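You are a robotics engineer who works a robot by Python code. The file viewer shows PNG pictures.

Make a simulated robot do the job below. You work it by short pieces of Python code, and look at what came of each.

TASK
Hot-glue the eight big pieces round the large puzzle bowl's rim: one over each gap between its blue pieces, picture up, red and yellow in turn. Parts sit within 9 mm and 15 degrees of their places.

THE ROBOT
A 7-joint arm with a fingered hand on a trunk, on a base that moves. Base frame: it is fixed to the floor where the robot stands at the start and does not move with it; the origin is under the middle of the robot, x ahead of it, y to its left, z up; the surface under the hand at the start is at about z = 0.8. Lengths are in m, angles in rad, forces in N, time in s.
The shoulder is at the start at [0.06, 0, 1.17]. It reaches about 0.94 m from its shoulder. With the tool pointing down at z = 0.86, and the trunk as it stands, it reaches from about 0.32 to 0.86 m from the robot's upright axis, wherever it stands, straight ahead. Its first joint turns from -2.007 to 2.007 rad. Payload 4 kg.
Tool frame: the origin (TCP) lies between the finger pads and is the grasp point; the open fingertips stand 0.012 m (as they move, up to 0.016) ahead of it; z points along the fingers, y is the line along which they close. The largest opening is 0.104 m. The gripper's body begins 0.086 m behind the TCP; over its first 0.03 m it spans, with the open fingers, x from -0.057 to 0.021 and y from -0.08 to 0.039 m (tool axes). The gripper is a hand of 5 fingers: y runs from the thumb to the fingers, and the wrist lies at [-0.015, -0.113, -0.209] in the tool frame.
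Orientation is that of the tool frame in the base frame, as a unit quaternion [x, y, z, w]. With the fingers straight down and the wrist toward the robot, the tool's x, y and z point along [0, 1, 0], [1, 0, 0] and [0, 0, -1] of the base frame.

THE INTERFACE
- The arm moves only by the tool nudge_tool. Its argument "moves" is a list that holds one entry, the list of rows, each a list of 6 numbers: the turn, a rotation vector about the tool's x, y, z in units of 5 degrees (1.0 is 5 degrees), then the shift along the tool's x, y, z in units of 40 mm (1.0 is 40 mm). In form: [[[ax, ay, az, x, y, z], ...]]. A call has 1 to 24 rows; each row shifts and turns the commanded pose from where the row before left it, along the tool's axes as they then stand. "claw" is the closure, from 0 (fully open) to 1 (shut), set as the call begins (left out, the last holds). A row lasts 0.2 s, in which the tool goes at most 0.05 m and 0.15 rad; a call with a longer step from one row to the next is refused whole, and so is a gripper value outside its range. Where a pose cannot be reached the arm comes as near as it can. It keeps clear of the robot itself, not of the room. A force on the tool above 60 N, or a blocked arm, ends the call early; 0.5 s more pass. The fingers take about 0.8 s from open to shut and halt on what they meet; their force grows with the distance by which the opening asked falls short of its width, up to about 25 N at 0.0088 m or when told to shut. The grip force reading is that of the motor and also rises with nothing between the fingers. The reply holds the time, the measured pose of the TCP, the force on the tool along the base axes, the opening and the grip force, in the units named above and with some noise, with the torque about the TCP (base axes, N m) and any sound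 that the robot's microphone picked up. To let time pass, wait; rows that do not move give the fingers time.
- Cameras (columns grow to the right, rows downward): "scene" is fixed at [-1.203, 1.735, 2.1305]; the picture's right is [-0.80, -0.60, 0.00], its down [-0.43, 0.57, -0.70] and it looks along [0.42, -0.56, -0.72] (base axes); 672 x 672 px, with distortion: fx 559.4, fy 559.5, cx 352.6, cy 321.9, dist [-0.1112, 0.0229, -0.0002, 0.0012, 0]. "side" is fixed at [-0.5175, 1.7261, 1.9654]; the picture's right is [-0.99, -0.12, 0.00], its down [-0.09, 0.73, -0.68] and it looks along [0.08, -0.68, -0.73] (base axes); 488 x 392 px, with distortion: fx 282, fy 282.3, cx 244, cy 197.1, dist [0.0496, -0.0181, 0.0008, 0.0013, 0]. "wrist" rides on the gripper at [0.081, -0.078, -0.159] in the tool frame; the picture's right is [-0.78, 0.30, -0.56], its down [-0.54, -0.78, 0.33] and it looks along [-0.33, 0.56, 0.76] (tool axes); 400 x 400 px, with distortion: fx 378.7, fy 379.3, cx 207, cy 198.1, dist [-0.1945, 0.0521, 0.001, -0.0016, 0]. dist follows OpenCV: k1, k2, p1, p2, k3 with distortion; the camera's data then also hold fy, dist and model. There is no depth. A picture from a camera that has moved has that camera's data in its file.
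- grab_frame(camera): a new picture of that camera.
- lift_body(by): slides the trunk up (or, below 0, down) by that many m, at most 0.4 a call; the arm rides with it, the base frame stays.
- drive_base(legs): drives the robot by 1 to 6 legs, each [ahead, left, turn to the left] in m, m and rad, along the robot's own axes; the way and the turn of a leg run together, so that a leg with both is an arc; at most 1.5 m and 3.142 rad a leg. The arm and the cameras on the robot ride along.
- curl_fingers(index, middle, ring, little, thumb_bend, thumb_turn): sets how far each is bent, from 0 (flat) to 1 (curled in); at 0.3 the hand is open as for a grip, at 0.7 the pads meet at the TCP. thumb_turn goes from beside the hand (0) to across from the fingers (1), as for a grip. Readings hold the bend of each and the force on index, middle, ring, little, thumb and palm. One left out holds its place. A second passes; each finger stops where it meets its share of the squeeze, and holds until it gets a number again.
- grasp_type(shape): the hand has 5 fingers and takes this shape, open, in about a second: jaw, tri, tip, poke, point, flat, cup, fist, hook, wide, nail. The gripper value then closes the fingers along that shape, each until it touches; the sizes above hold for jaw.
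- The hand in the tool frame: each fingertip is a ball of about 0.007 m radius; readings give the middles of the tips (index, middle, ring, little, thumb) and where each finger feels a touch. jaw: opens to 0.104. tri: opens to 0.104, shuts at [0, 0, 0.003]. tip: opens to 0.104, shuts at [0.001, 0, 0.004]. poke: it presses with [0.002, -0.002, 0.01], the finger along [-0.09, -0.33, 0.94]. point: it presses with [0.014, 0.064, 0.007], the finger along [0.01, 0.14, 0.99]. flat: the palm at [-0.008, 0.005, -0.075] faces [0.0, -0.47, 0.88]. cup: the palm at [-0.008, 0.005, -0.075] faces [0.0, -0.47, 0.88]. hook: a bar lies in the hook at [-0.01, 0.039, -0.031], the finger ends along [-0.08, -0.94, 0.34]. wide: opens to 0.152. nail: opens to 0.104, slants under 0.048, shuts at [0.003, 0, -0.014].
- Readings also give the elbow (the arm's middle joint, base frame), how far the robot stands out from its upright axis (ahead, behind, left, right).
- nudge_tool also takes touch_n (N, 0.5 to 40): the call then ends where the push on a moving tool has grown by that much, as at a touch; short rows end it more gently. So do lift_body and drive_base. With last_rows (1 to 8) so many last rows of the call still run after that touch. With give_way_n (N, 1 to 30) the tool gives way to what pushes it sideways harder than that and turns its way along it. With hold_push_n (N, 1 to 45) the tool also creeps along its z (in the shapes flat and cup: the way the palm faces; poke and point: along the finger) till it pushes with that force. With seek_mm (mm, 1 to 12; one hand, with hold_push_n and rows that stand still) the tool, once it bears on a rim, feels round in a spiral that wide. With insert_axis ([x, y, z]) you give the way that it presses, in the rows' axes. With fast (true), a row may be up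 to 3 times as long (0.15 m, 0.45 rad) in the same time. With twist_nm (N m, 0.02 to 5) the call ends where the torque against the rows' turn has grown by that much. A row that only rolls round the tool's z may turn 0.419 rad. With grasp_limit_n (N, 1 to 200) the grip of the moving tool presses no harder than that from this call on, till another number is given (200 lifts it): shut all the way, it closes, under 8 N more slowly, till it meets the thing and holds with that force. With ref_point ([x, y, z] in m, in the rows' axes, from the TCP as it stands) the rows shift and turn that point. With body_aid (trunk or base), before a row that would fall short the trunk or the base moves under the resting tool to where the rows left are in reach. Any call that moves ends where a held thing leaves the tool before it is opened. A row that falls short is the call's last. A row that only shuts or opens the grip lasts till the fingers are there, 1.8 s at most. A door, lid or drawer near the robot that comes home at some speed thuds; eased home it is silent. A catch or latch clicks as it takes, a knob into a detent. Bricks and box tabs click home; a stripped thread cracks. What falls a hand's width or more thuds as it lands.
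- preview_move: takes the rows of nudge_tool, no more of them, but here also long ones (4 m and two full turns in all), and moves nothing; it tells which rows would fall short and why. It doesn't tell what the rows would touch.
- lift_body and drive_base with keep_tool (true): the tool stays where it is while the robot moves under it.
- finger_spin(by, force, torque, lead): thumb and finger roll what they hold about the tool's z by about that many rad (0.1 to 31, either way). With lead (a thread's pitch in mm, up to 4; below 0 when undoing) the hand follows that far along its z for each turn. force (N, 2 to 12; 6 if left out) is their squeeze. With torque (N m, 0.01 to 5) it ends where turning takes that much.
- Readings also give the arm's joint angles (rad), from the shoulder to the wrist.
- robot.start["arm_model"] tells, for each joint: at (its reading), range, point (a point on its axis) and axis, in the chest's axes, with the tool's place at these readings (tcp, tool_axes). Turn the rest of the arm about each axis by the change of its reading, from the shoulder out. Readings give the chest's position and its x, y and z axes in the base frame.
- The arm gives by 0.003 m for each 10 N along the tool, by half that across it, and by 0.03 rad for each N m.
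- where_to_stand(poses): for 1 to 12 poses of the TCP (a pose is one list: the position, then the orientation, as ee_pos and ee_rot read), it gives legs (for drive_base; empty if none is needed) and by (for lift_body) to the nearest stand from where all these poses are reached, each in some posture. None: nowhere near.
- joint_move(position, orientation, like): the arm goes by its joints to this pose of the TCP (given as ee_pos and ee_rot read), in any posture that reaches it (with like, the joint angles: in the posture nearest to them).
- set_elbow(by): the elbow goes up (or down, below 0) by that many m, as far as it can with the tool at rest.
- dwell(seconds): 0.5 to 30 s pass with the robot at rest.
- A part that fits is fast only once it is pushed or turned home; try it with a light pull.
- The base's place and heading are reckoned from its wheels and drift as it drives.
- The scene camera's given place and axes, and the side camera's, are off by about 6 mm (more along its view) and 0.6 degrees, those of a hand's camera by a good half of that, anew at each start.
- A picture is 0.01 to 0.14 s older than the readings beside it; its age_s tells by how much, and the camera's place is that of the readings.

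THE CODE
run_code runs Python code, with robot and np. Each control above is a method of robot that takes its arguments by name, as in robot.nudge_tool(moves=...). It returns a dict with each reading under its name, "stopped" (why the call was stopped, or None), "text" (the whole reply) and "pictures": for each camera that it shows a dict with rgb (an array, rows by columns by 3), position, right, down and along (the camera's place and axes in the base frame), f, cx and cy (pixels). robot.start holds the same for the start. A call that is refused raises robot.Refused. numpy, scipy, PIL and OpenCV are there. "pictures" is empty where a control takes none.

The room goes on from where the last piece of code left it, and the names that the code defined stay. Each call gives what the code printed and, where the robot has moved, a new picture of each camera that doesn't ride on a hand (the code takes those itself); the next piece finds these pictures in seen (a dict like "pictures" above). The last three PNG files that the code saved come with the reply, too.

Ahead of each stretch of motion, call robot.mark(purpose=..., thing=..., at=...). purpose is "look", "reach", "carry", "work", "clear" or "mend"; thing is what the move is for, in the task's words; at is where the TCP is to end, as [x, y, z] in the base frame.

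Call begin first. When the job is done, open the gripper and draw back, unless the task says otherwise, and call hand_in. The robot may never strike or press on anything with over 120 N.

Request:
begin()

```text
The code runs in /workdir/runs/start0.
clock: 0.0
ee_pos: [0.4712, -0.0935, 1.0563]
ee_rot: [0.707, 0.707, -0.001, 0.0]
contact_force: [0.5, 1.2, -0.5]
ft_torque: [-0.02, -0.03, 0.04]
grip_width: 0.1034
grasp_force: 0.1
shape: jaw
bend: [0.3, 0.3, 0.3, 0.3, 0.3, 0.97]
finger forces: [0.1, 0.1, 0.0, 0.0, 0.1, 0.0]
fingertips: [[0.0061, 0.0581, 0.0025], [-0.0106, 0.0591, 0.0045], [-0.0279, 0.0582, 0.0003], [-0.0433, 0.0573, -0.0189], [-0.0006, -0.0591, 0.0018]]
joint angles: [1.232, 0.332, 0.995, 2.161, -0.37, 0.187, -0.01]
elbow: [0.1, -0.1073, 1.5]
trunk travel left (down, up): [-0.75, 0.24]
robot x, y, heading: [0.0006, -0.0008, -0.001]
stands out: [0.547, 0.276, 0.276, 0.276]
chest position: [0.0003, 0.0005, 1.1709]
chest axes: [[1.0, 0.0, -0.0008], [0.0, 1.0, -0.0001], [0.0008, 0.0001, 1.0]]
at 0 s; pictures: scene, side
```

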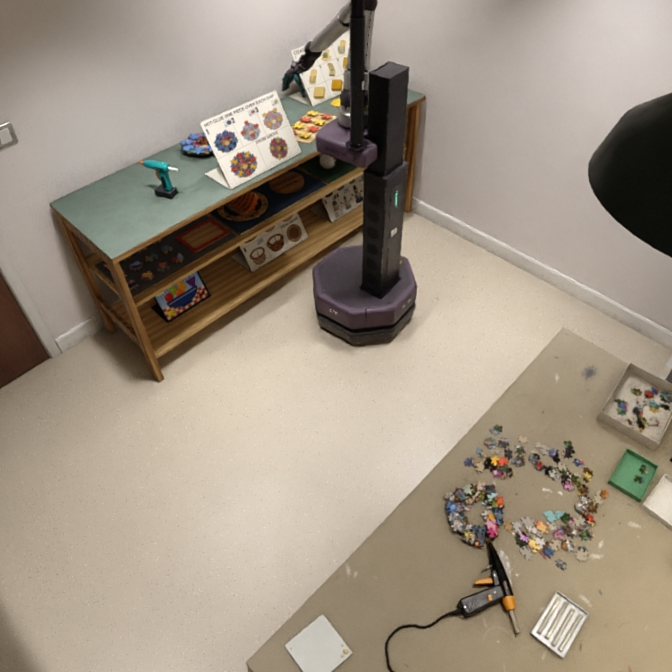

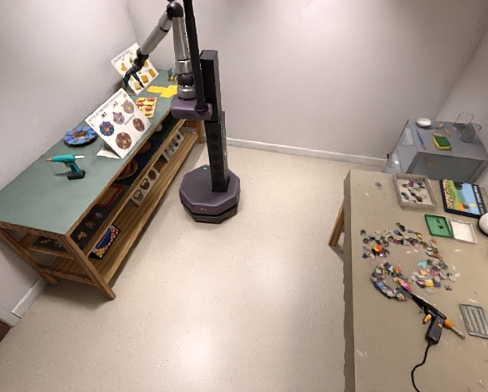

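```python
import numpy as np, cv2
from PIL import Image
print({k:(v if k!='pictures' else list(v)) for k,v in robot.start.items() if k!='text'})
P=robot.start['pictures']
for k,p in P.items():
    print(k,{a:b for a,b in p.items() if a!='rgb'})
def crop(p,box,s,name):
    im=Image.fromarray(p['rgb'] if isinstance(p,dict) else p).crop(box)
    im=im.resize((int(im.width*s),int(im.height*s)),Image.LANCZOS); im.save(name)
crop(P['scene'],(120,20,380,220),4,'a.png')
crop(P['side'],(30,30,210,200),6,'b.png')
r=robot.grab_frame(camera='wrist')
print(r['text']); w=r['pictures']['wrist']; print({a:b for a,b in w.items() if a!='rgb'})
crop(w,(0,0,400,400),2.5,'c.png')
```

```text
{'stopped': None, 'clock': 0.0, 'ee_pos': [0.4712, -0.0935, 1.0563], 'ee_rot': [0.707, 0.707, -0.001, 0.0], 'contact_force': [0.5, 1.2, -0.5], 'ft_torque': [-0.02, -0.03, 0.04], 'grip_width': 0.1034, 'grasp_force': 0.1, 'shape': 'jaw', 'bend': [0.3, 0.3, 0.3, 0.3, 0.3, 0.97], 'finger forces': [0.1, 0.1, 0.0, 0.0, 0.1, 0.0], 'fingertips': [[0.0061, 0.0581, 0.0025], [-0.0106, 0.0591, 0.0045], [-0.0279, 0.0582, 0.0003], [-0.0433, 0.0573, -0.0189], [-0.0006, -0.0591, 0.0018]], 'joint angles': [1.232, 0.332, 0.995, 2.161, -0.37, 0.187, -0.01], 'elbow': [0.1, -0.1073, 1.5], 'trunk travel left (down, up)': [-0.75, 0.24], 'robot x, y, heading': [0.0006, -0.0008, -0.001], 'stands out': [0.547, 0.276, 0.276, 0.276], 'chest position': [0.0003, 0.0005, 1.1709], 'chest axes': [[1.0, 0.0, -0.0008], [0.0, 1.0, -0.0001], [0.0008, 0.0001, 1.0]], 'pictures': ['scene', 'wrist', 'side'], 'arm_model': {'at': [1.23168, 0.33126, 0.99431, 2.15984, -0.37001, 0.1871, -0.0096], 'range': [[-1.95477, 1.95477], [-0.31416, 2.70526], [-2.56563, 2.56563], [0.03491, 2.6529], [-2.86234, 2.86234], [-2.00713, 2.00713], [-3.00197, 3.00197]],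 'point': [[0.0591, -0.0001, -0.0998], [0.059, -0.0001, 0.0002], [0.0703, -0.0323, 0.0995], [0.0966, -0.1075, 0.3312], [0.1795, -0.1077, 0.2559], [0.3558, -0.1081, 0.0959], [0.3979, -0.1081, 0.04]], 'axis': [[0.0008, 0.0001, -1.0], [0.943, 0.3327, 0.0008], [0.1074, -0.3068, 0.9457], [0.2501, 0.929, 0.2729], [0.7404, -0.0018, -0.6722], [0.0075, 1.0, 0.0056], [0.6025, -0.0001, -0.7981]], 'slides': [False, False, False, False, False, False, False], 'tcp': [0.4694, -0.0931, -0.1132], 'tool_axes': [[-0.0002, 1.0, -0.0003], [1.0, 0.0002, 0.0008], [0.0008, -0.0003, -1.0]]}}
scene {'position': array([-1.203 ,  1.735 ,  2.1305]), 'right': array([-0.8, -0.6,  0. ]), 'down': array([-0.4299,  0.5732, -0.6976]), 'along': array([ 0.4186, -0.5581, -0.7165]), 'f': 559.4, 'cx': 352.6, 'cy': 321.9, 'fy': 559.5, 'dist': array([-0.1112,  0.0229, -0.0002,  0.0012,  0.    ]), 'model': 'radial', 'age_s': 0.078}
wrist {'position': array([ 0.3938, -0.0131,  1.2135]), 'right': array([ 0.2964, -0.7766,  0.556 ]), 'down': array([-0.7769, -0.5346, -0.3326]), 'along': array([ 0.5555, -0.3334, -0.7618]), 'f': 378.7, 'cx': 207.0, 'cy': 198.1, 'fy': 379.3, 'dist': array([-0.1945,  0.0521,  0.001 , -0.0016,  0.    ]), 'model': 'radial', 'age_s': 0.018}
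side {'position': array([-0.5175,  1.7261,  1.9654]), 'right': array([-0.9931, -0.1175,  0.    ]), 'down': array([-0.086 ,  0.727 , -0.6812]), 'along': array([ 0.0801, -0.6765, -0.7321]), 'f': 282.0, 'cx': 244.0, 'cy': 197.1, 'fy': 282.3, 'dist': array([ 0.0496, -0.0181,  0.0008,  0.0013,  0.    ]), 'model': 'radial', 'age_s': 0.076}
taken
{'position': array([ 0.3938, -0.0131,  1.2135]), 'right': array([ 0.2964, -0.7766,  0.556 ]), 'down': array([-0.7769, -0.5346, -0.3326]), 'along': array([ 0.5555, -0.3334, -0.7618]), 'f': 378.7, 'cx': 207.0, 'cy': 198.1, 'fy': 379.3, 'dist': array([-0.1945,  0.0521,  0.001 , -0.0016,  0.    ]), 'model': 'radial', 'age_s': 0.018}
at 0 s; pictures: a.png, b.png, c.png
```

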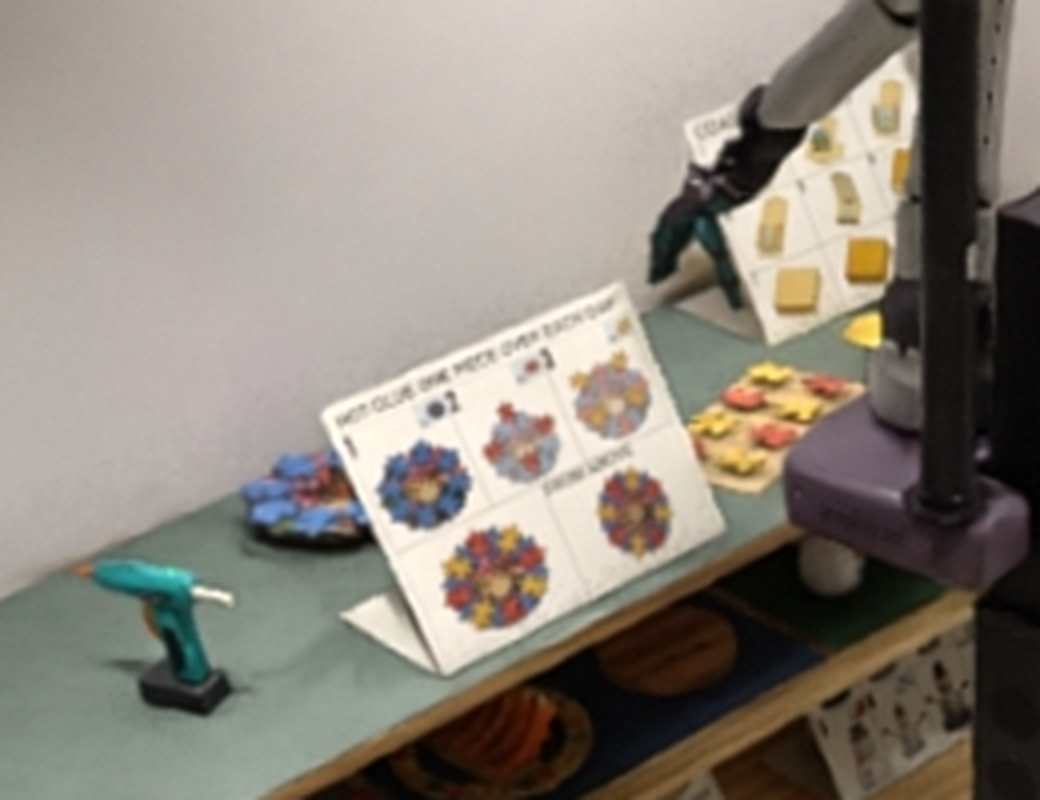

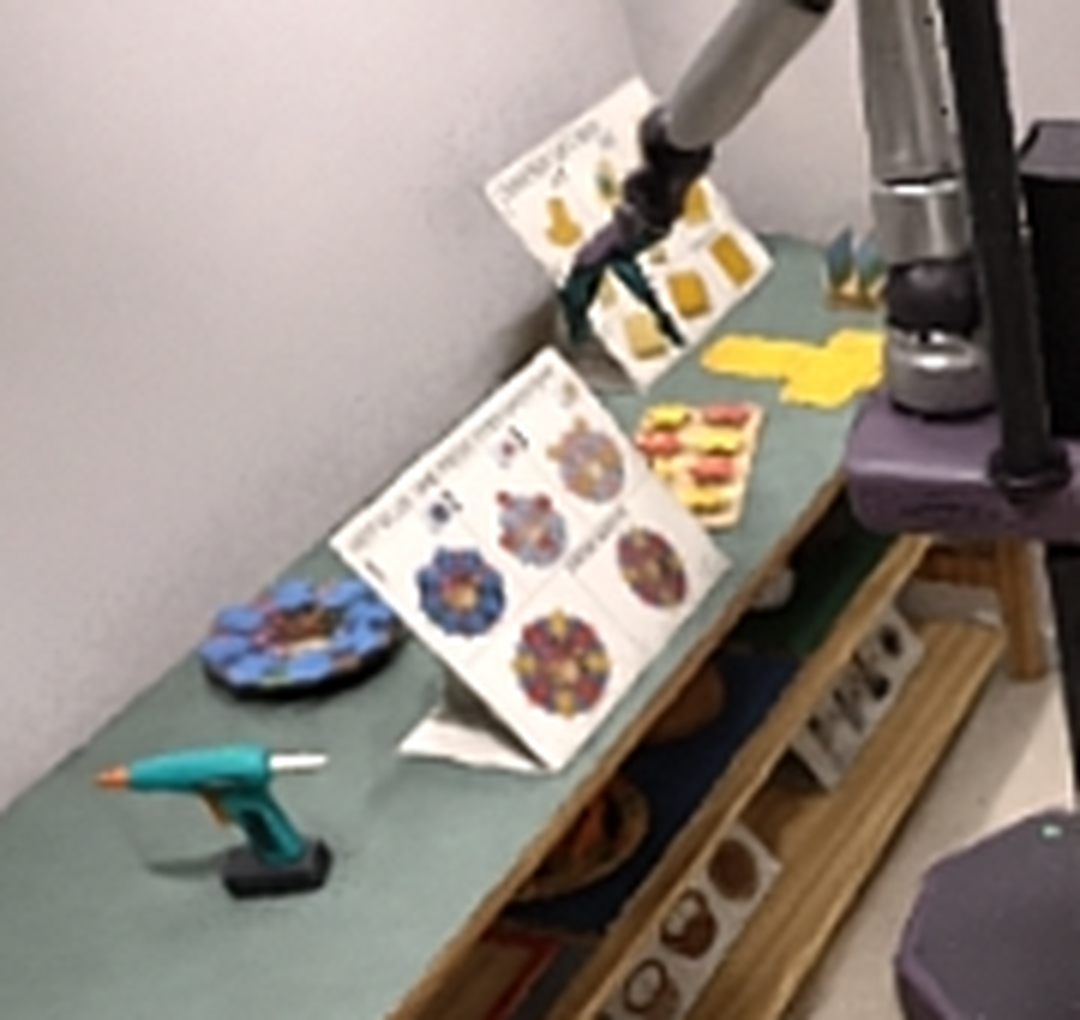

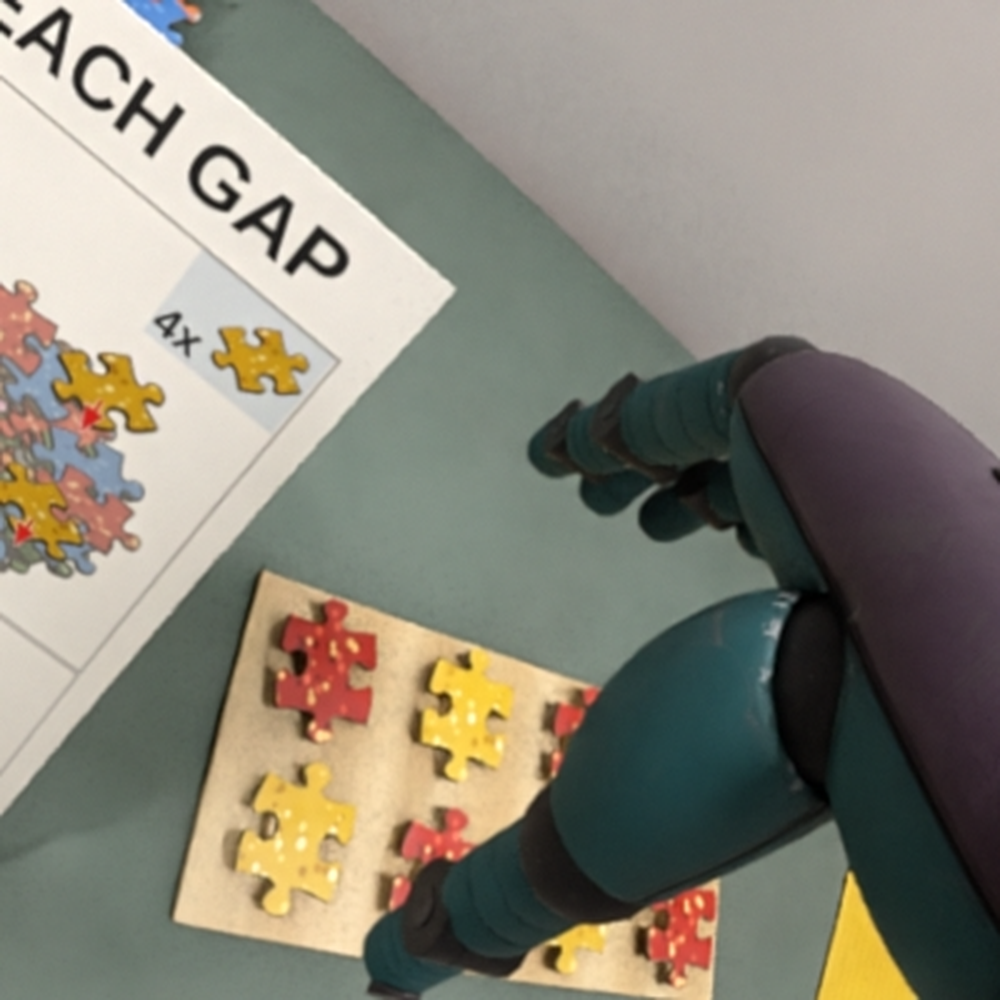

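```python
from scipy.spatial.transform import Rotation as Rot
def K(p): return np.array([[p['f'],0,p['cx']],[0,p['fy'],p['cy']],[0,0,1.]])
def Rc(p): return np.array([p['right'],p['down'],p['along']]).T
def ray(p,uv):
    n=cv2.undistortPointsIter(np.array(uv,float).reshape(-1,1,2),K(p),np.array(p['dist'],float),None,None,(3,50,1e-9)).reshape(-1,2)
    d=np.c_[n,np.ones(len(n))]@Rc(p).T
    d/=np.linalg.norm(d,axis=1)[:,None]
    return d if np.ndim(uv)>1 else d[0]
def onz(p,uv,z):
    d=ray(p,uv); o=np.array(p['position'])
    return o+d*((z-o[2])/d[...,2])[...,None] if d.ndim>1 else o+d*(z-o[2])/d[2]
def proj(p,X):
    X=np.array(X,float); c=(X.reshape(-1,3)-p['position'])@Rc(p)
    uv=cv2.projectPoints(c,np.zeros(3),np.zeros(3),K(p),np.array(p['dist'],float))[0].reshape(-1,2)
    return uv if X.ndim>1 else uv[0]
def tri(obs):
    A=np.zeros((3,3));b=np.zeros(3)
    for p,uv in obs:
        d=ray(p,uv);M=np.eye(3)-np.outer(d,d);A+=M;b+=M@p['position']
    X=np.linalg.solve(A,b)
    return X,[round(float(np.linalg.norm(proj(p,X)-uv)),2) for p,uv in obs]
def avg(cam,n=8):
    ps=[robot.grab_frame(camera=cam)['pictures'][cam] for i in range(n)]
    p=dict(ps[-1]); p['rgb']=np.mean([q['rgb'].astype(float) for q in ps],0).round().astype(np.uint8)
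    for k in ('position','right','down','along'): p[k]=np.mean([q[k] for q in ps],0)
    return p
np.set_printoptions(precision=4,suppress=True,linewidth=150)
S0=avg('scene',12);D0=avg('side',12);W0=avg('wrist',6)
def gridcrop(p,box,s,name,step=10):
    im=Image.fromarray(p['rgb']).crop(box); im=np.array(im.resize((int(im.width*s),int(im.height*s)),Image.BICUBIC))
    for x in range((box[0]//step+1)*step,box[2],step):
        X=int((x-box[0]+.5)*s); cv2.line(im,(X,0),(X,8),(255,0,0),1); cv2.putText(im,str(x),(X-12,20),0,.4,(255,0,0),1)
    for y in range((box[1]//step+1)*step,box[3],step):
        Y=int((y-box[1]+.5)*s); cv2.line(im,(0,Y),(8,Y),(255,0,0),1); cv2.putText(im,str(y),(10,Y+4),0,.4,(255,0,0),1)
    Image.fromarray(im).save(name)
gridcrop(S0,(130,120,230,210),10,'a.png')
gridcrop(D0,(35,115,115,190),12,'b.png')
gridcrop(S0,(195,85,310,195),9,'c.png')
print(robot.dwell.__doc__)
```

```text
None
at 0 s; pictures: a.png, b.png, c.png
```

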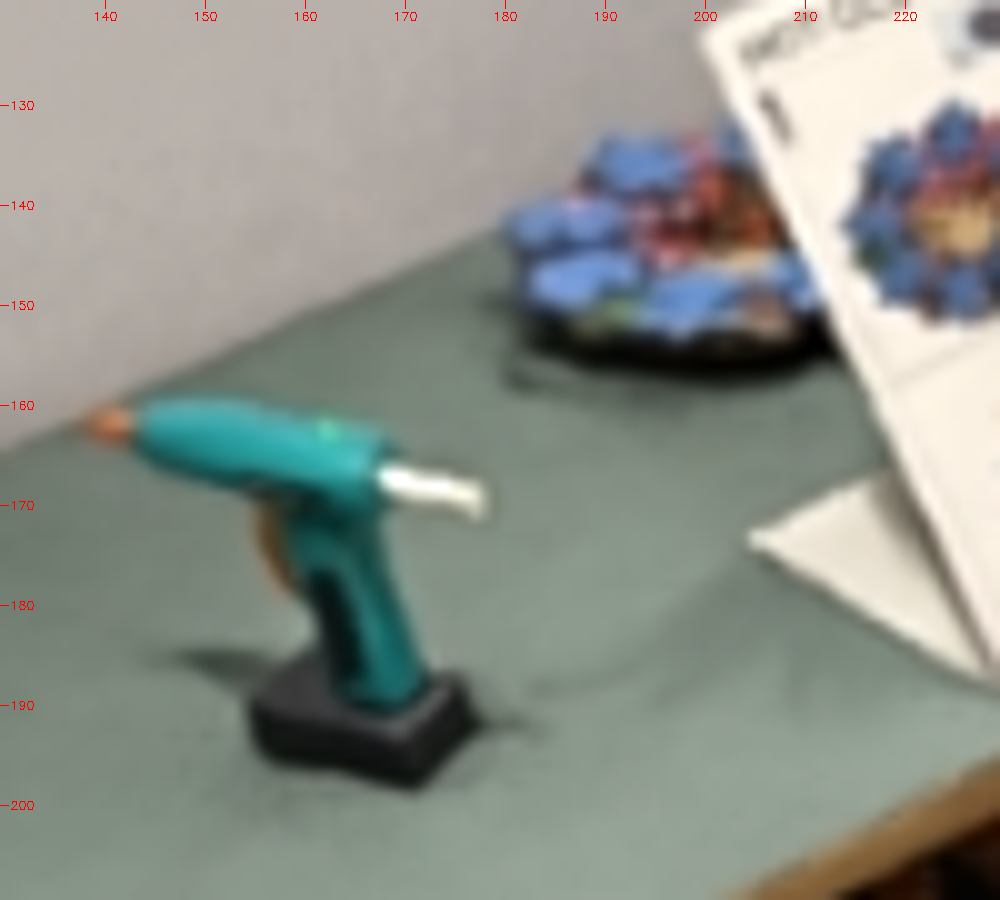

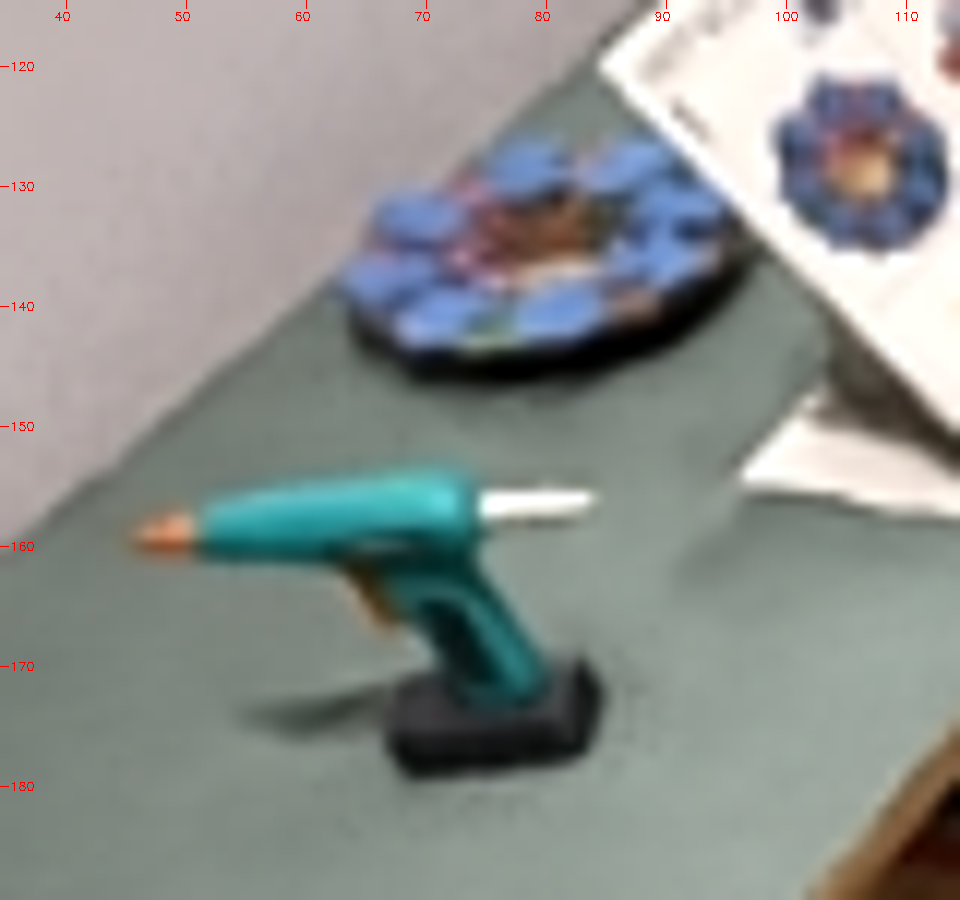

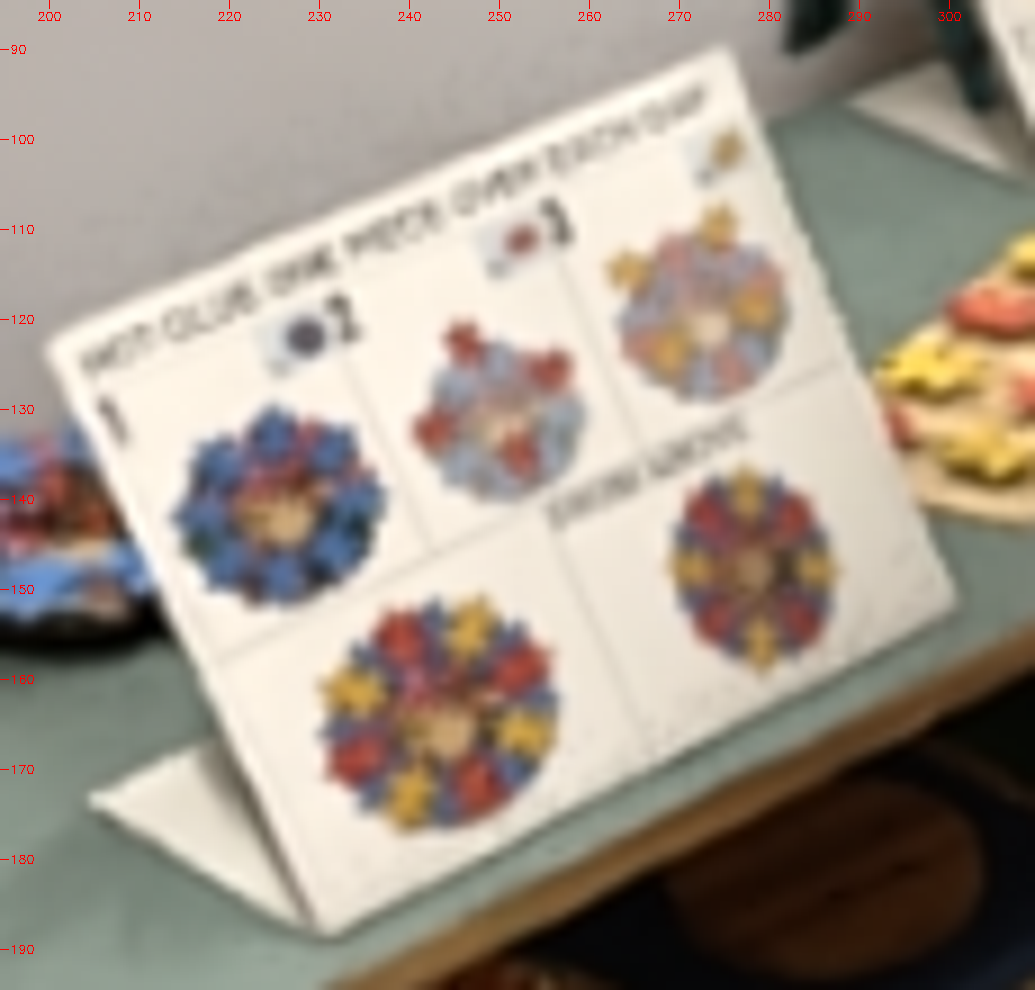

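```python
def sa(x,y): return (130+x/10-.5,120+y/10-.5)
def sb(x,y): return (35+x/12-.5,115+y/12-.5)
def sc(x,y): return (195+x/9-.5,85+y/9-.5)
pts={'nozzle':(sa(82,424),sb(128,541)),'nozbase':(sa(135,428),sb(195,533)),'stick':(sa(485,497),sb(595,498)),'back':(sa(385,478),sb(478,505)),
'trigbot':(sa(293,588),sb(388,625)),'batt_bl':(sa(420,790),sb(588,760)),'batt_fl':(sa(258,757),sb(400,778)),'handlebot':(sa(390,695),sb(510,692)),
'cardTL':(sa(700,35),sb(598,65)),'cardfoot':(sa(748,540),sb(740,480)),'bowl':(sa(690,230),sb(535,245)),'blueF':(sa(700,300),sb(560,312)),'blue2':(sa(580,280),sb(445,315))}
for k,(a,b) in pts.items(): print(k,*tri([(S0,a),(D0,b)]))
print('cardTR',tri([(S0,sc(725,45)),(D0,(30+553/6-.5,30+345/6-.5)),(W0,(456/2.5,289/2.5))]))
print('cardBL',tri([(S0,sc(325,937)),(D0,(30+553/6-.5,30+772/6-.5))]))
print('cardBR',tri([(S0,sc(958,603)),(D0,(30+728/6-.5,30+570/6-.5))]))
for n,uv in dict(bTL=(263,572),bBL=(175,918),bBR=(712,998),r1=(327,670),y1=(467,712),y2=(297,840),wall=(310,0),wall2=(690,355),blue=(160,20)).items():
    print(n,onz(W0,np.array(uv)/2.5,0.80),onz(W0,np.array(uv)/2.5,0.81))
for uv in [(51,205),(113,259),(424,96)]: print(onz(S0,uv,0.8))
def ortho(p,x0,x1,y0,y1,z,res=0.001):
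    # image up = +x, left = +y
    xs=np.arange(x1,x0,-res);ys=np.arange(y1,y0,-res)
    X,Y=np.meshgrid(xs,ys,indexing='ij')
    Z=np.full(X.size,z) if np.isscalar(z) else z(X.ravel(),Y.ravel())
    Pw=np.c_[X.ravel(),Y.ravel(),Z]
    c=(Pw-p['position'])@Rc(p); bad=(c[:,2]<0.01)|(np.hypot(c[:,0],c[:,1])>1.3*c[:,2])
    uv=proj(p,Pw).astype(np.float32); uv[bad]=-10
    return cv2.remap(p['rgb'],uv[:,0].reshape(X.shape),uv[:,1].reshape(X.shape),cv2.INTER_CUBIC)
Image.fromarray(np.vstack([ortho(p,.2,.9,-.7,1.1,.8,.0015) for p in (S0,D0,W0)])).save('a.png')
```

```text
nozzle [0.6441 0.6915 1.0203] [3.55, 2.75]
nozbase [0.6149 0.6865 1.0247] [3.78, 2.91]
stick [0.468  0.6332 1.0167] [3.96, 2.92]
back [0.5174 0.6427 1.0142] [3.68, 2.75]
trigbot [0.5816 0.6564 0.9496] [3.54, 2.64]
batt_bl [0.5057 0.6712 0.8897] [3.78, 2.74]
batt_fl [0.5872 0.6898 0.8855] [3.54, 2.61]
handlebot [0.5513 0.6449 0.9035] [3.77, 2.75]
cardTL [0.5174 0.4526 1.1192] [4.17, 3.15]
cardfoot [0.5321 0.4691 0.8933] [4.02, 2.84]
bowl [0.671  0.3638 0.9486] [3.91, 2.86]
blueF [0.6726 0.3665 0.9124] [4.5, 3.25]
blue2 [0.7073 0.4011 0.9293] [4.03, 2.96]
cardTR (array([ 0.5439, -0.0395,  1.0698]), [6.76, 3.84, 18.97])
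cardBL (array([0.3823, 0.4635, 0.8734]), [3.67, 2.51])
cardBR (array([0.34  , 0.0706, 0.8717]), [5.29, 3.47])
bTL [ 0.5745 -0.0859  0.8   ] [ 0.5701 -0.0841  0.81  ]
bBL [ 0.4199 -0.1181  0.8   ] [ 0.4193 -0.1156  0.81  ]
bBR [ 0.4842 -0.4163  0.8   ] [ 0.482  -0.4065  0.81  ]
r1 [ 0.5482 -0.1344  0.8   ] [ 0.5445 -0.1315  0.81  ]
y1 [ 0.5653 -0.2107  0.8   ] [ 0.5611 -0.2059  0.81  ]
y2 [ 0.4713 -0.1538  0.8   ] [ 0.4694 -0.1504  0.81  ]
wall [0.9329 0.0729 0.8   ] [0.9199 0.0708 0.81  ]
wall2 [ 0.8867 -0.2822  0.8   ] [ 0.8748 -0.2757  0.81  ]
blue [0.8325 0.1278 0.8   ] [0.8219 0.1244 0.81  ]
[1.0601 0.9204 0.8   ]
[0.5095 0.9804 0.8   ]
[ 0.3208 -0.9679  0.8   ]
at 0 s; pictures: a.png
```

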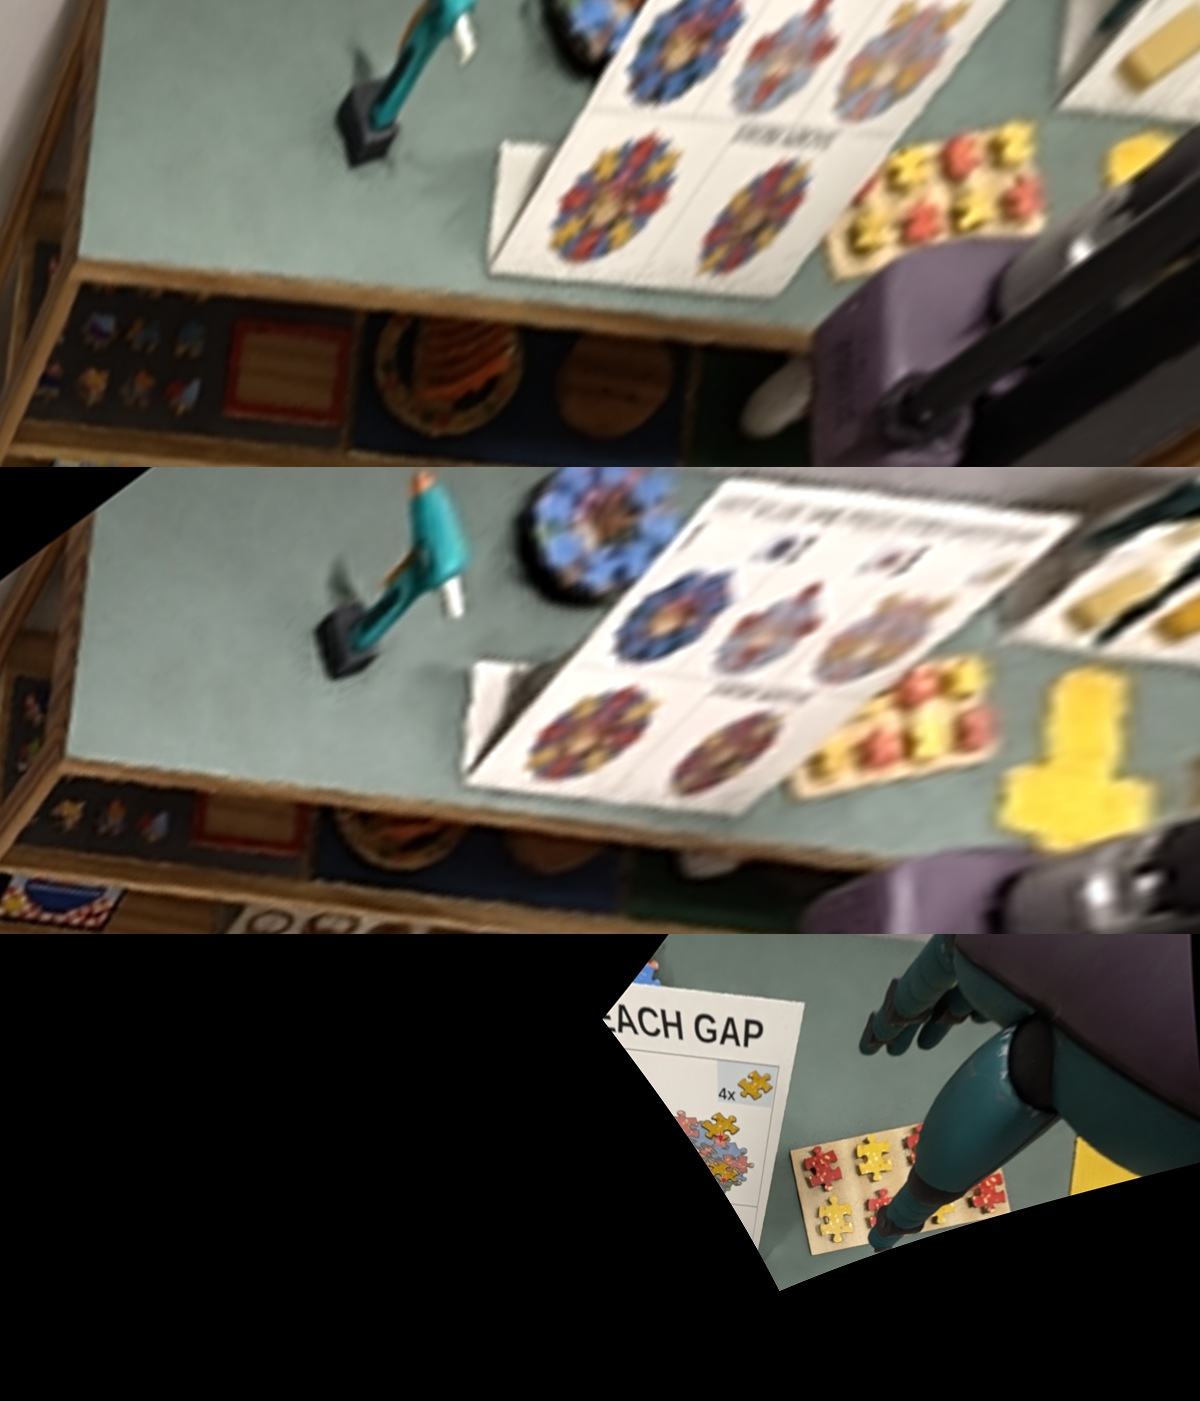

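```python
st=robot.start
def T_of(r): return np.array(r['ee_pos'],float),Rot.from_quat(r['ee_rot']).as_matrix()
p0,R0=T_of(st); tips=np.array(st['fingertips'])@R0.T+p0
print(tips, proj(S0,tips),proj(D0,tips), proj(W0,tips)*2.5)
gridcrop(S0,(270,55,360,150),11,'a.png')
gridcrop(D0,(110,60,190,130),13,'b.png')
gridcrop(W0,(0,0,400,400),2.7,'c.png',20)
```

```text
[[ 0.5293 -0.0874  1.0537]
 [ 0.5303 -0.1041  1.0517]
 [ 0.5294 -0.1214  1.056 ]
 [ 0.5285 -0.1368  1.0752]
 [ 0.4121 -0.0941  1.0546]] [[288.9439  95.3895]
 [291.2308  94.5235]
 [293.7998  92.4321]
 [295.8714  87.3603]
 [309.3933 100.9867]] [[124.7926  83.3685]
 [125.7018  82.54  ]
 [126.6158  80.8222]
 [126.7399  77.097 ]
 [141.573   83.8912]] [[555.9616 442.3047]
 [604.7578 480.4669]
 [666.7878 515.4402]
 [766.2607 526.7625]
 [403.1884 962.2187]]
at 0 s; pictures: a.png, b.png, c.png
```

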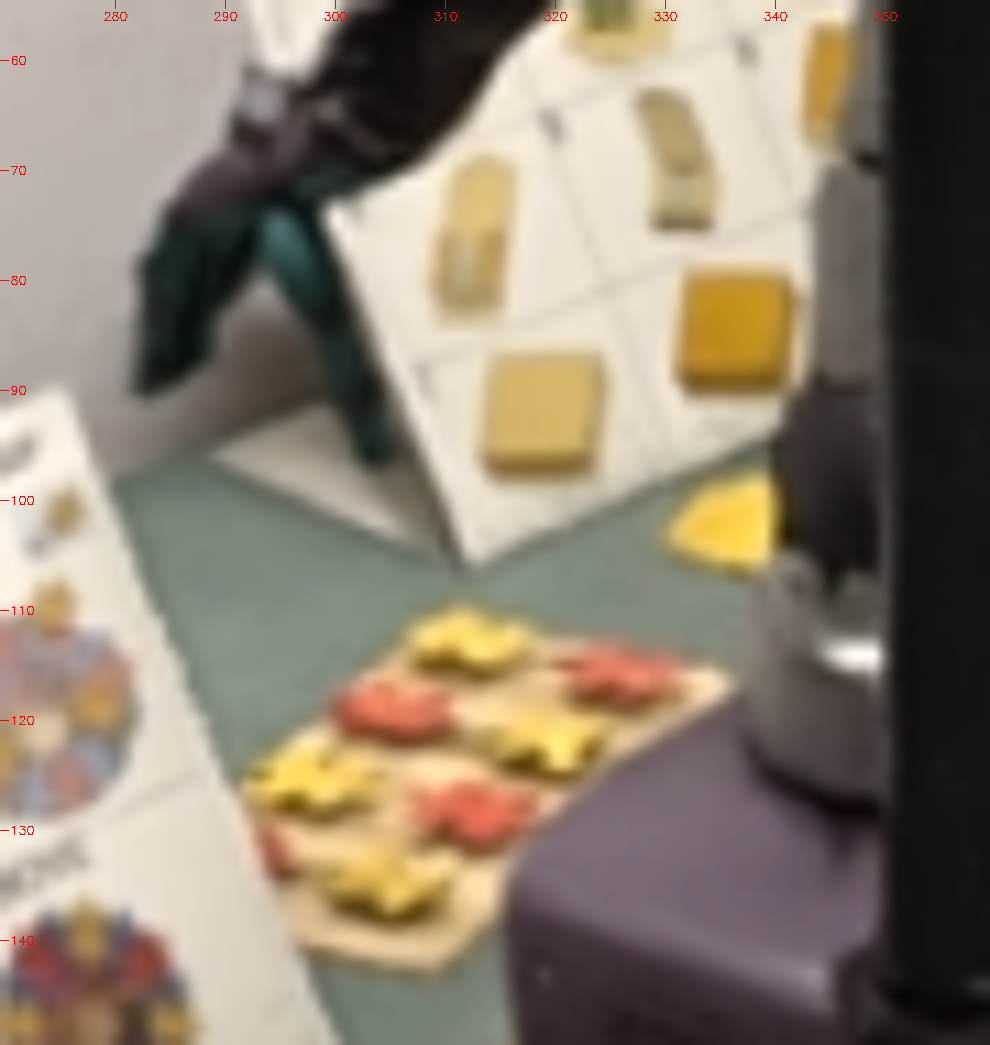

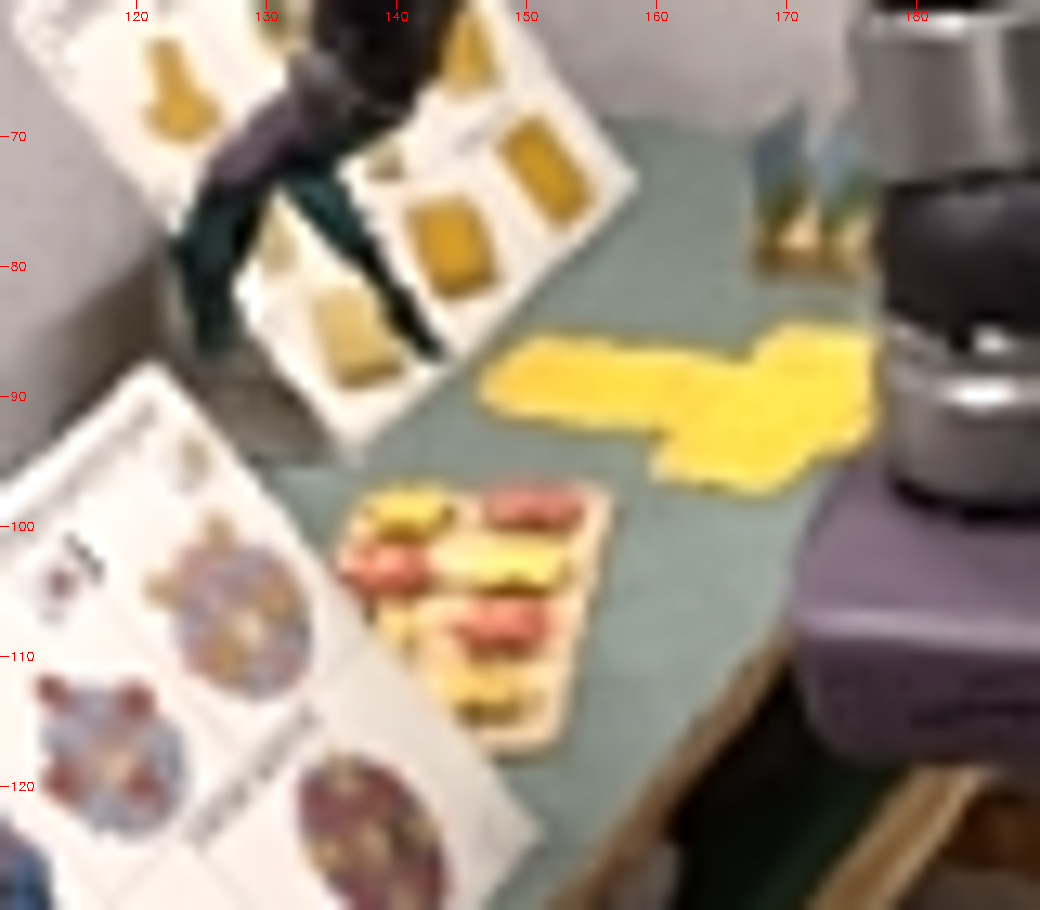

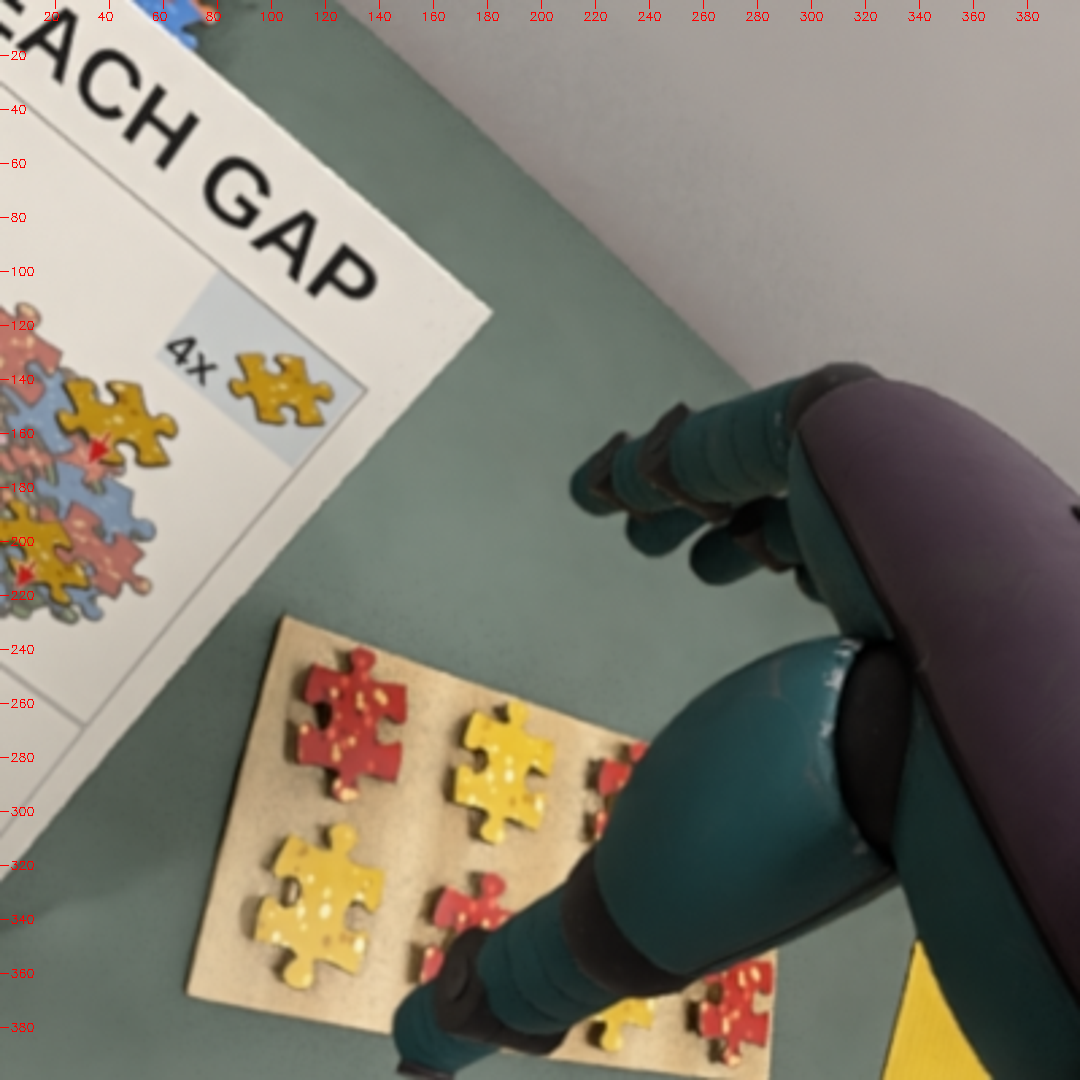

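```python
from scipy.optimize import least_squares
def adj(p,x):
    q=dict(p); R=Rot.from_rotvec(x[:3]).as_matrix()@Rc(p)
    u,_,vt=np.linalg.svd(R);R=u@vt
    q['right'],q['down'],q['along']=R.T; q['position']=p['position']+x[3:6]; return q
def s2(x,y): return (270+x/11-.5,55+y/11-.5)
def d2(x,y): return (110+x/13-.5,60+y/13-.5)
def w2(x,y): return (x/2.7-.5,y/2.7-.5)
O={k:{0:a,1:b} for k,(a,b) in pts.items() if k not in('bowl','blueF','blue2')}
O['cardTR']={0:sc(725,43),1:d2(153,358),2:w2(493,312)}
O['cardBL']={0:sc(325,939),1:(30+553/6-.5,30+772/6-.5)}
O['cardBR']={0:sc(960,603),1:d2(545,833)}
O['bBL']={0:s2(440,975),1:d2(555,752),2:w2(187,994)}
O['bBR']={0:s2(738,675),1:d2(614,485),2:w2(770,1080)}
O['y2']={0:s2(385,885),1:d2(485,693),2:w2(320,906)}
O['y1']={0:s2(312,778),2:w2(503,772)}
O['r3']={0:s2(475,812),1:d2(502,622)}
O['r4']={0:s2(620,672),1:d2(533,503)}
O['y4']={0:s2(468,640),1:d2(408,507)}
O['c2BL']={0:s2(472,568),1:d2(350,462)}
O['index']={0:s2(152,378),1:d2(208,338),2:w2(598,487)}
O['thumb']={0:s2(374,452),1:d2(430,347)}
fixed={'index':tips[0],'thumb':tips[4]}
ontable=['cardBL','cardBR','cardfoot','batt_bl','batt_fl','c2BL']
names=list(O); cams0=[S0,D0,W0]
X0=np.array([tri([(cams0[c],uv) for c,uv in O[n].items()])[0] for n in names])
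def res(x):
    cs=[adj(cams0[i],x[6*i:6*i+6]) for i in range(3)]; zt=x[18]; X=x[19:].reshape(-1,3); r=[]
    for i in range(3):
        s=.6 if i==2 else 1
        r+=list(x[6*i:6*i+3]/(0.0105*s*.7))+list(x[6*i+3:6*i+6]/(0.005*s))
    for n,Xi in zip(names,X):
        for c,uv in O[n].items(): r+=list((proj(cs[c],Xi)-uv)/(0.5 if c<2 else 1))
        if n in fixed: r+=list((Xi-fixed[n])/0.0015)
        if n in ontable: r.append((Xi[2]-zt)/0.003)
        if n in('bBL','bBR'): r.append((Xi[2]-zt-0.004)/0.003)
    r.append((zt-.8)/.02)
    return np.array(r)
sol=least_squares(res,np.r_[np.zeros(18),.8,X0.ravel()],loss='soft_l1')
x=sol.x; print(x[:18].reshape(3,6),x[18],sol.cost)
for n,Xi in zip(names,x[19:].reshape(-1,3)): print(n,Xi)
xS,xD=x[:6],x[6:12]
S1=adj(S0,xS);D1=adj(D0,xD)
for k in ('bowl','blueF','blue2'): print(k,tri([(S1,pts[k][0]),(D1,pts[k][1])]))
Image.fromarray(np.vstack([ortho(p,.25,1.05,-.7,1.1,.8,.0015) for p in (S1,D1)])).save('a.png')
```

```text
[[ 0.0087  0.0061 -0.0096 -0.0016 -0.      0.0001]
 [-0.0033 -0.0064 -0.0002  0.0007 -0.0019  0.0004]
 [-0.0029  0.0006  0.0003  0.0001  0.0008  0.0027]] 0.7967758784177875 8.933469503349917
nozzle [0.7531 0.6024 0.9348]
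nozbase [0.7189 0.599  0.9416]
stick [0.5487 0.5524 0.9424]
back [0.605  0.5596 0.9368]
trigbot [0.6814 0.5682 0.8617]
batt_bl [0.6007 0.584  0.7971]
batt_fl [0.6838 0.6068 0.7962]
handlebot [0.6482 0.5564 0.8128]
cardTL [0.5947 0.3649 1.0551]
cardfoot [0.6315 0.3639 0.7975]
cardTR [ 0.5429 -0.0472  1.0635]
cardBL [0.4478 0.3812 0.7962]
cardBR [ 0.3991 -0.0374  0.7973]
bBL [ 0.4188 -0.1186  0.7998]
bBR [ 0.4841 -0.4198  0.8016]
y2 [ 0.4696 -0.1488  0.815 ]
y1 [ 0.5577 -0.2026  0.8185]
r3 [ 0.4858 -0.2291  0.8127]
r4 [ 0.5166 -0.3733  0.8142]
y4 [ 0.5872 -0.348   0.8203]
c2BL [ 0.6686 -0.4471  0.7964]
index [ 0.5292 -0.088   1.0539]
thumb [ 0.4123 -0.0935  1.0537]
bowl (array([0.7727, 0.2564, 0.8627]), [0.26, 0.19])
blueF (array([0.7795, 0.2547, 0.8199]), [0.4, 0.29])
blue2 (array([0.8174, 0.2914, 0.838 ]), [0.07, 0.05])
at 0 s; pictures: a.png
```

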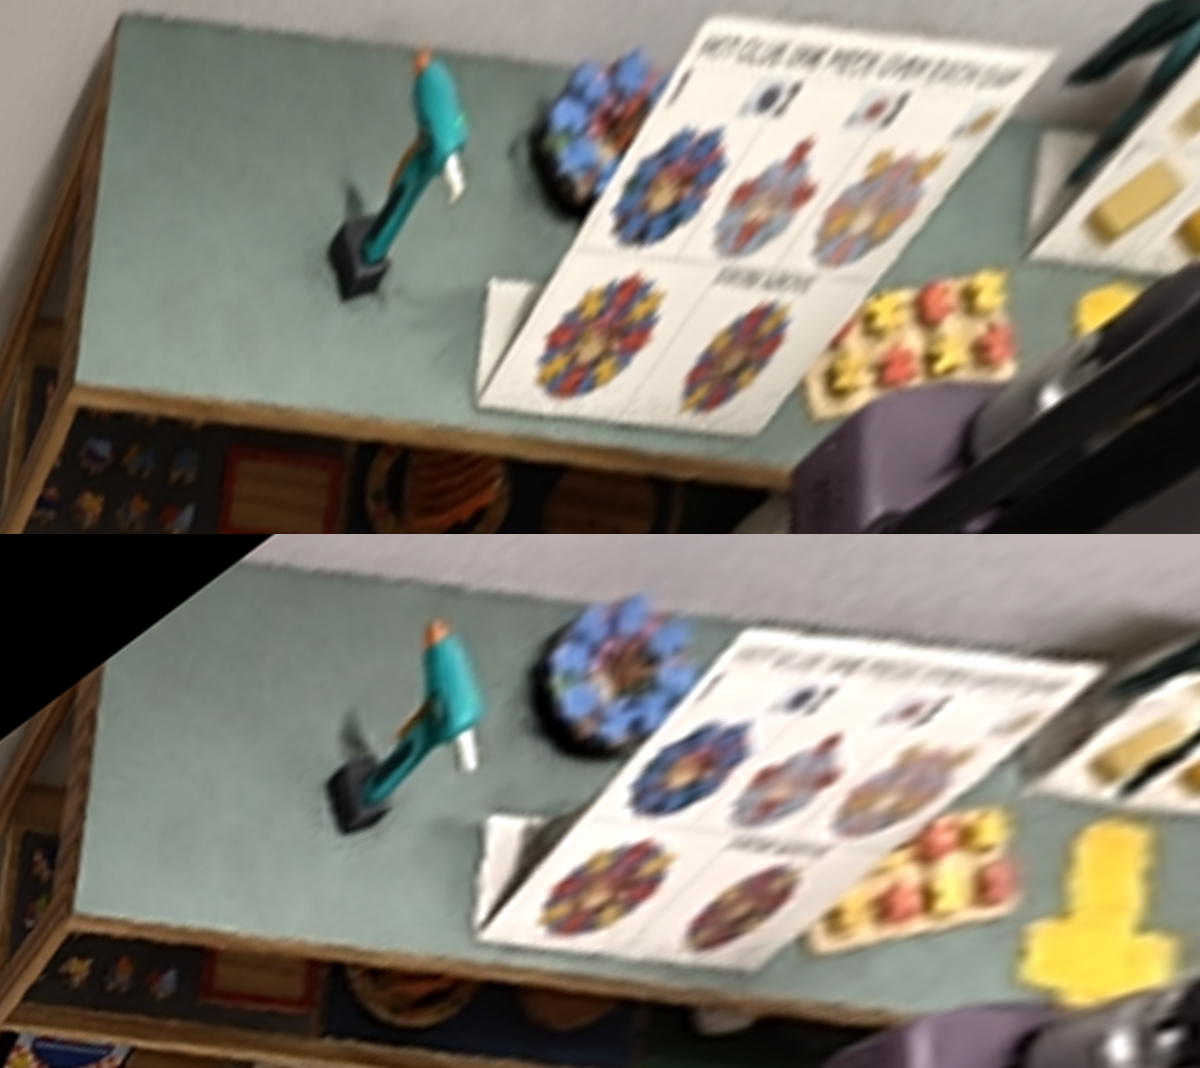

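```python
AM=st['arm_model']; q_at=np.array(AM['at']); JP=np.array(AM['point']); JA=np.array(AM['axis']); JA/=np.linalg.norm(JA,axis=1)[:,None]
QR=np.array(AM['range']); TCP0=np.array(AM['tcp']); TR0=np.array(AM['tool_axes']).T
u,_,vt=np.linalg.svd(TR0);TR0=u@vt
def rotm(a,t):
    Kx=np.array([[0,-a[2],a[1]],[a[2],0,-a[0]],[-a[1],a[0],0]]); return np.eye(3)+np.sin(t)*Kx+(1-np.cos(t))*Kx@Kx
def fk(q,ch):
    R=ch[1].copy(); t=ch[0].copy(); Ps=[];As=[]
    for i in range(7):
        Ps.append(R@JP[i]+t);As.append(R@JA[i])
        Ri=rotm(JA[i],q[i]-q_at[i]); t=t+R@(JP[i]-Ri@JP[i]); R=R@Ri
    return R@TCP0+t,R@TR0,np.array(Ps),np.array(As)
def ik(p,R,q0,ch,it=80,mg=0.03):
    q=np.array(q0,float)
    for k in range(it):
        pp,RR,Ps,As=fk(q,ch)
        e=np.r_[p-pp,0.3*Rot.from_matrix(R@RR.T).as_rotvec()]
        if np.linalg.norm(e)<2e-4: break
        J=np.vstack([np.cross(As,pp-Ps).T,0.3*As.T])
        W=np.ones(7)
        for _ in range(2):
            Jw=J*W; dq=W*(Jw.T@np.linalg.solve(Jw@Jw.T+2e-4*np.eye(6),e))
            lim=((q+dq<QR[:,0]+mg)&(dq<0)&(q<QR[:,0]+mg+1e-3))|((q+dq>QR[:,1]-mg)&(dq>0)&(q>QR[:,1]-mg-1e-3))
            if not lim.any(): break
            W[lim]=0
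        dq*=min(1,0.3/np.abs(dq).max()) if np.abs(dq).max()>0 else 0
        q=np.clip(q+dq,QR[:,0]+mg,QR[:,1]-mg)
    return q,np.linalg.norm(e)
def chest(x,y,h,z): return np.array([x,y,z]),Rot.from_euler('z',h).as_matrix()
ch0=(np.array(st['chest position']),np.array(st['chest axes']).T)
print(fk(np.array(st['joint angles']),ch0))
# obstacles
CARD=np.array([[0.4478,0.3812,0.797],[0.3991,-0.0374,0.797],[0.5429,-0.0472,1.0635],[0.5947,0.3690,1.0635]])
def d_card(X):
    o=CARD[1];a=CARD[0]-o;b=CARD[2]-o;la,lb=np.linalg.norm(a),np.linalg.norm(b);a=a/la;b=b/lb
    D=X-o;s=np.clip(D@a,0,la);t=np.clip(D@b,0,lb)
    return np.linalg.norm(D-s[...,None]*a-t[...,None]*b,axis=-1)
def d_wall(X): return (0.921+0.116*X[...,1]-X[...,0])*0.993
# bowl outline in fixed cams
for z in (0.83,0.85):
    print(z,[onz(D1,sb(*uv),z)[:2] for uv in [(530,165),(630,163),(690,208),(665,258),(560,312),(445,315),(395,275),(420,213)]])
    print(z,[onz(S1,sa(*uv),z)[:2] for uv in [(640,160),(565,222),(580,280),(700,300)]])
```

```text
(array([ 0.4692, -0.0922,  1.0569]), array([[-0.0012,  1.    , -0.001 ],
       [ 1.    ,  0.0012,  0.0004],
       [ 0.0004, -0.001 , -1.    ]]), array([[ 0.0593,  0.0004,  1.0711],
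       [ 0.0593,  0.0004,  1.1711],
       [ 0.0707, -0.0319,  1.2703],
       [ 0.0972, -0.1072,  1.5019],
       [ 0.18  , -0.1073,  1.4265],
       [ 0.356 , -0.1074,  1.2662],
       [ 0.398 , -0.1073,  1.2102]]), array([[ 0.    ,  0.    , -1.    ],
       [ 0.9431,  0.3324,  0.    ],
       [ 0.1083, -0.3074,  0.9454],
       [ 0.25  ,  0.9289,  0.2733],
       [ 0.7391, -0.0007, -0.6736],
       [ 0.0069,  1.    ,  0.0066],
       [ 0.6011,  0.0011, -0.7992]]))
0.83 [array([0.8563, 0.1343]), array([0.7999, 0.1252]), array([0.7433, 0.1651]), array([0.7335, 0.2142]), array([0.766 , 0.2705]), array([0.8272, 0.2808]), array([0.8748, 0.248 ]), array([0.8934, 0.1886])]
0.83 [array([0.8955, 0.1861]), array([0.8789, 0.249 ]), array([0.8294, 0.2829]), array([0.7669, 0.2634])]
0.85 [array([0.8322, 0.1623]), array([0.7767, 0.1534]), array([0.7211, 0.1925]), array([0.7115, 0.2408]), array([0.7434, 0.2961]), array([0.8036, 0.3062]), array([0.8503, 0.274 ]), array([0.8685, 0.2156])]
0.85 [array([0.8632, 0.2099]), array([0.8468, 0.2718]), array([0.7981, 0.3052]), array([0.7366, 0.286 ])]
at 0 s; pictures: none, as the robot has not moved
```

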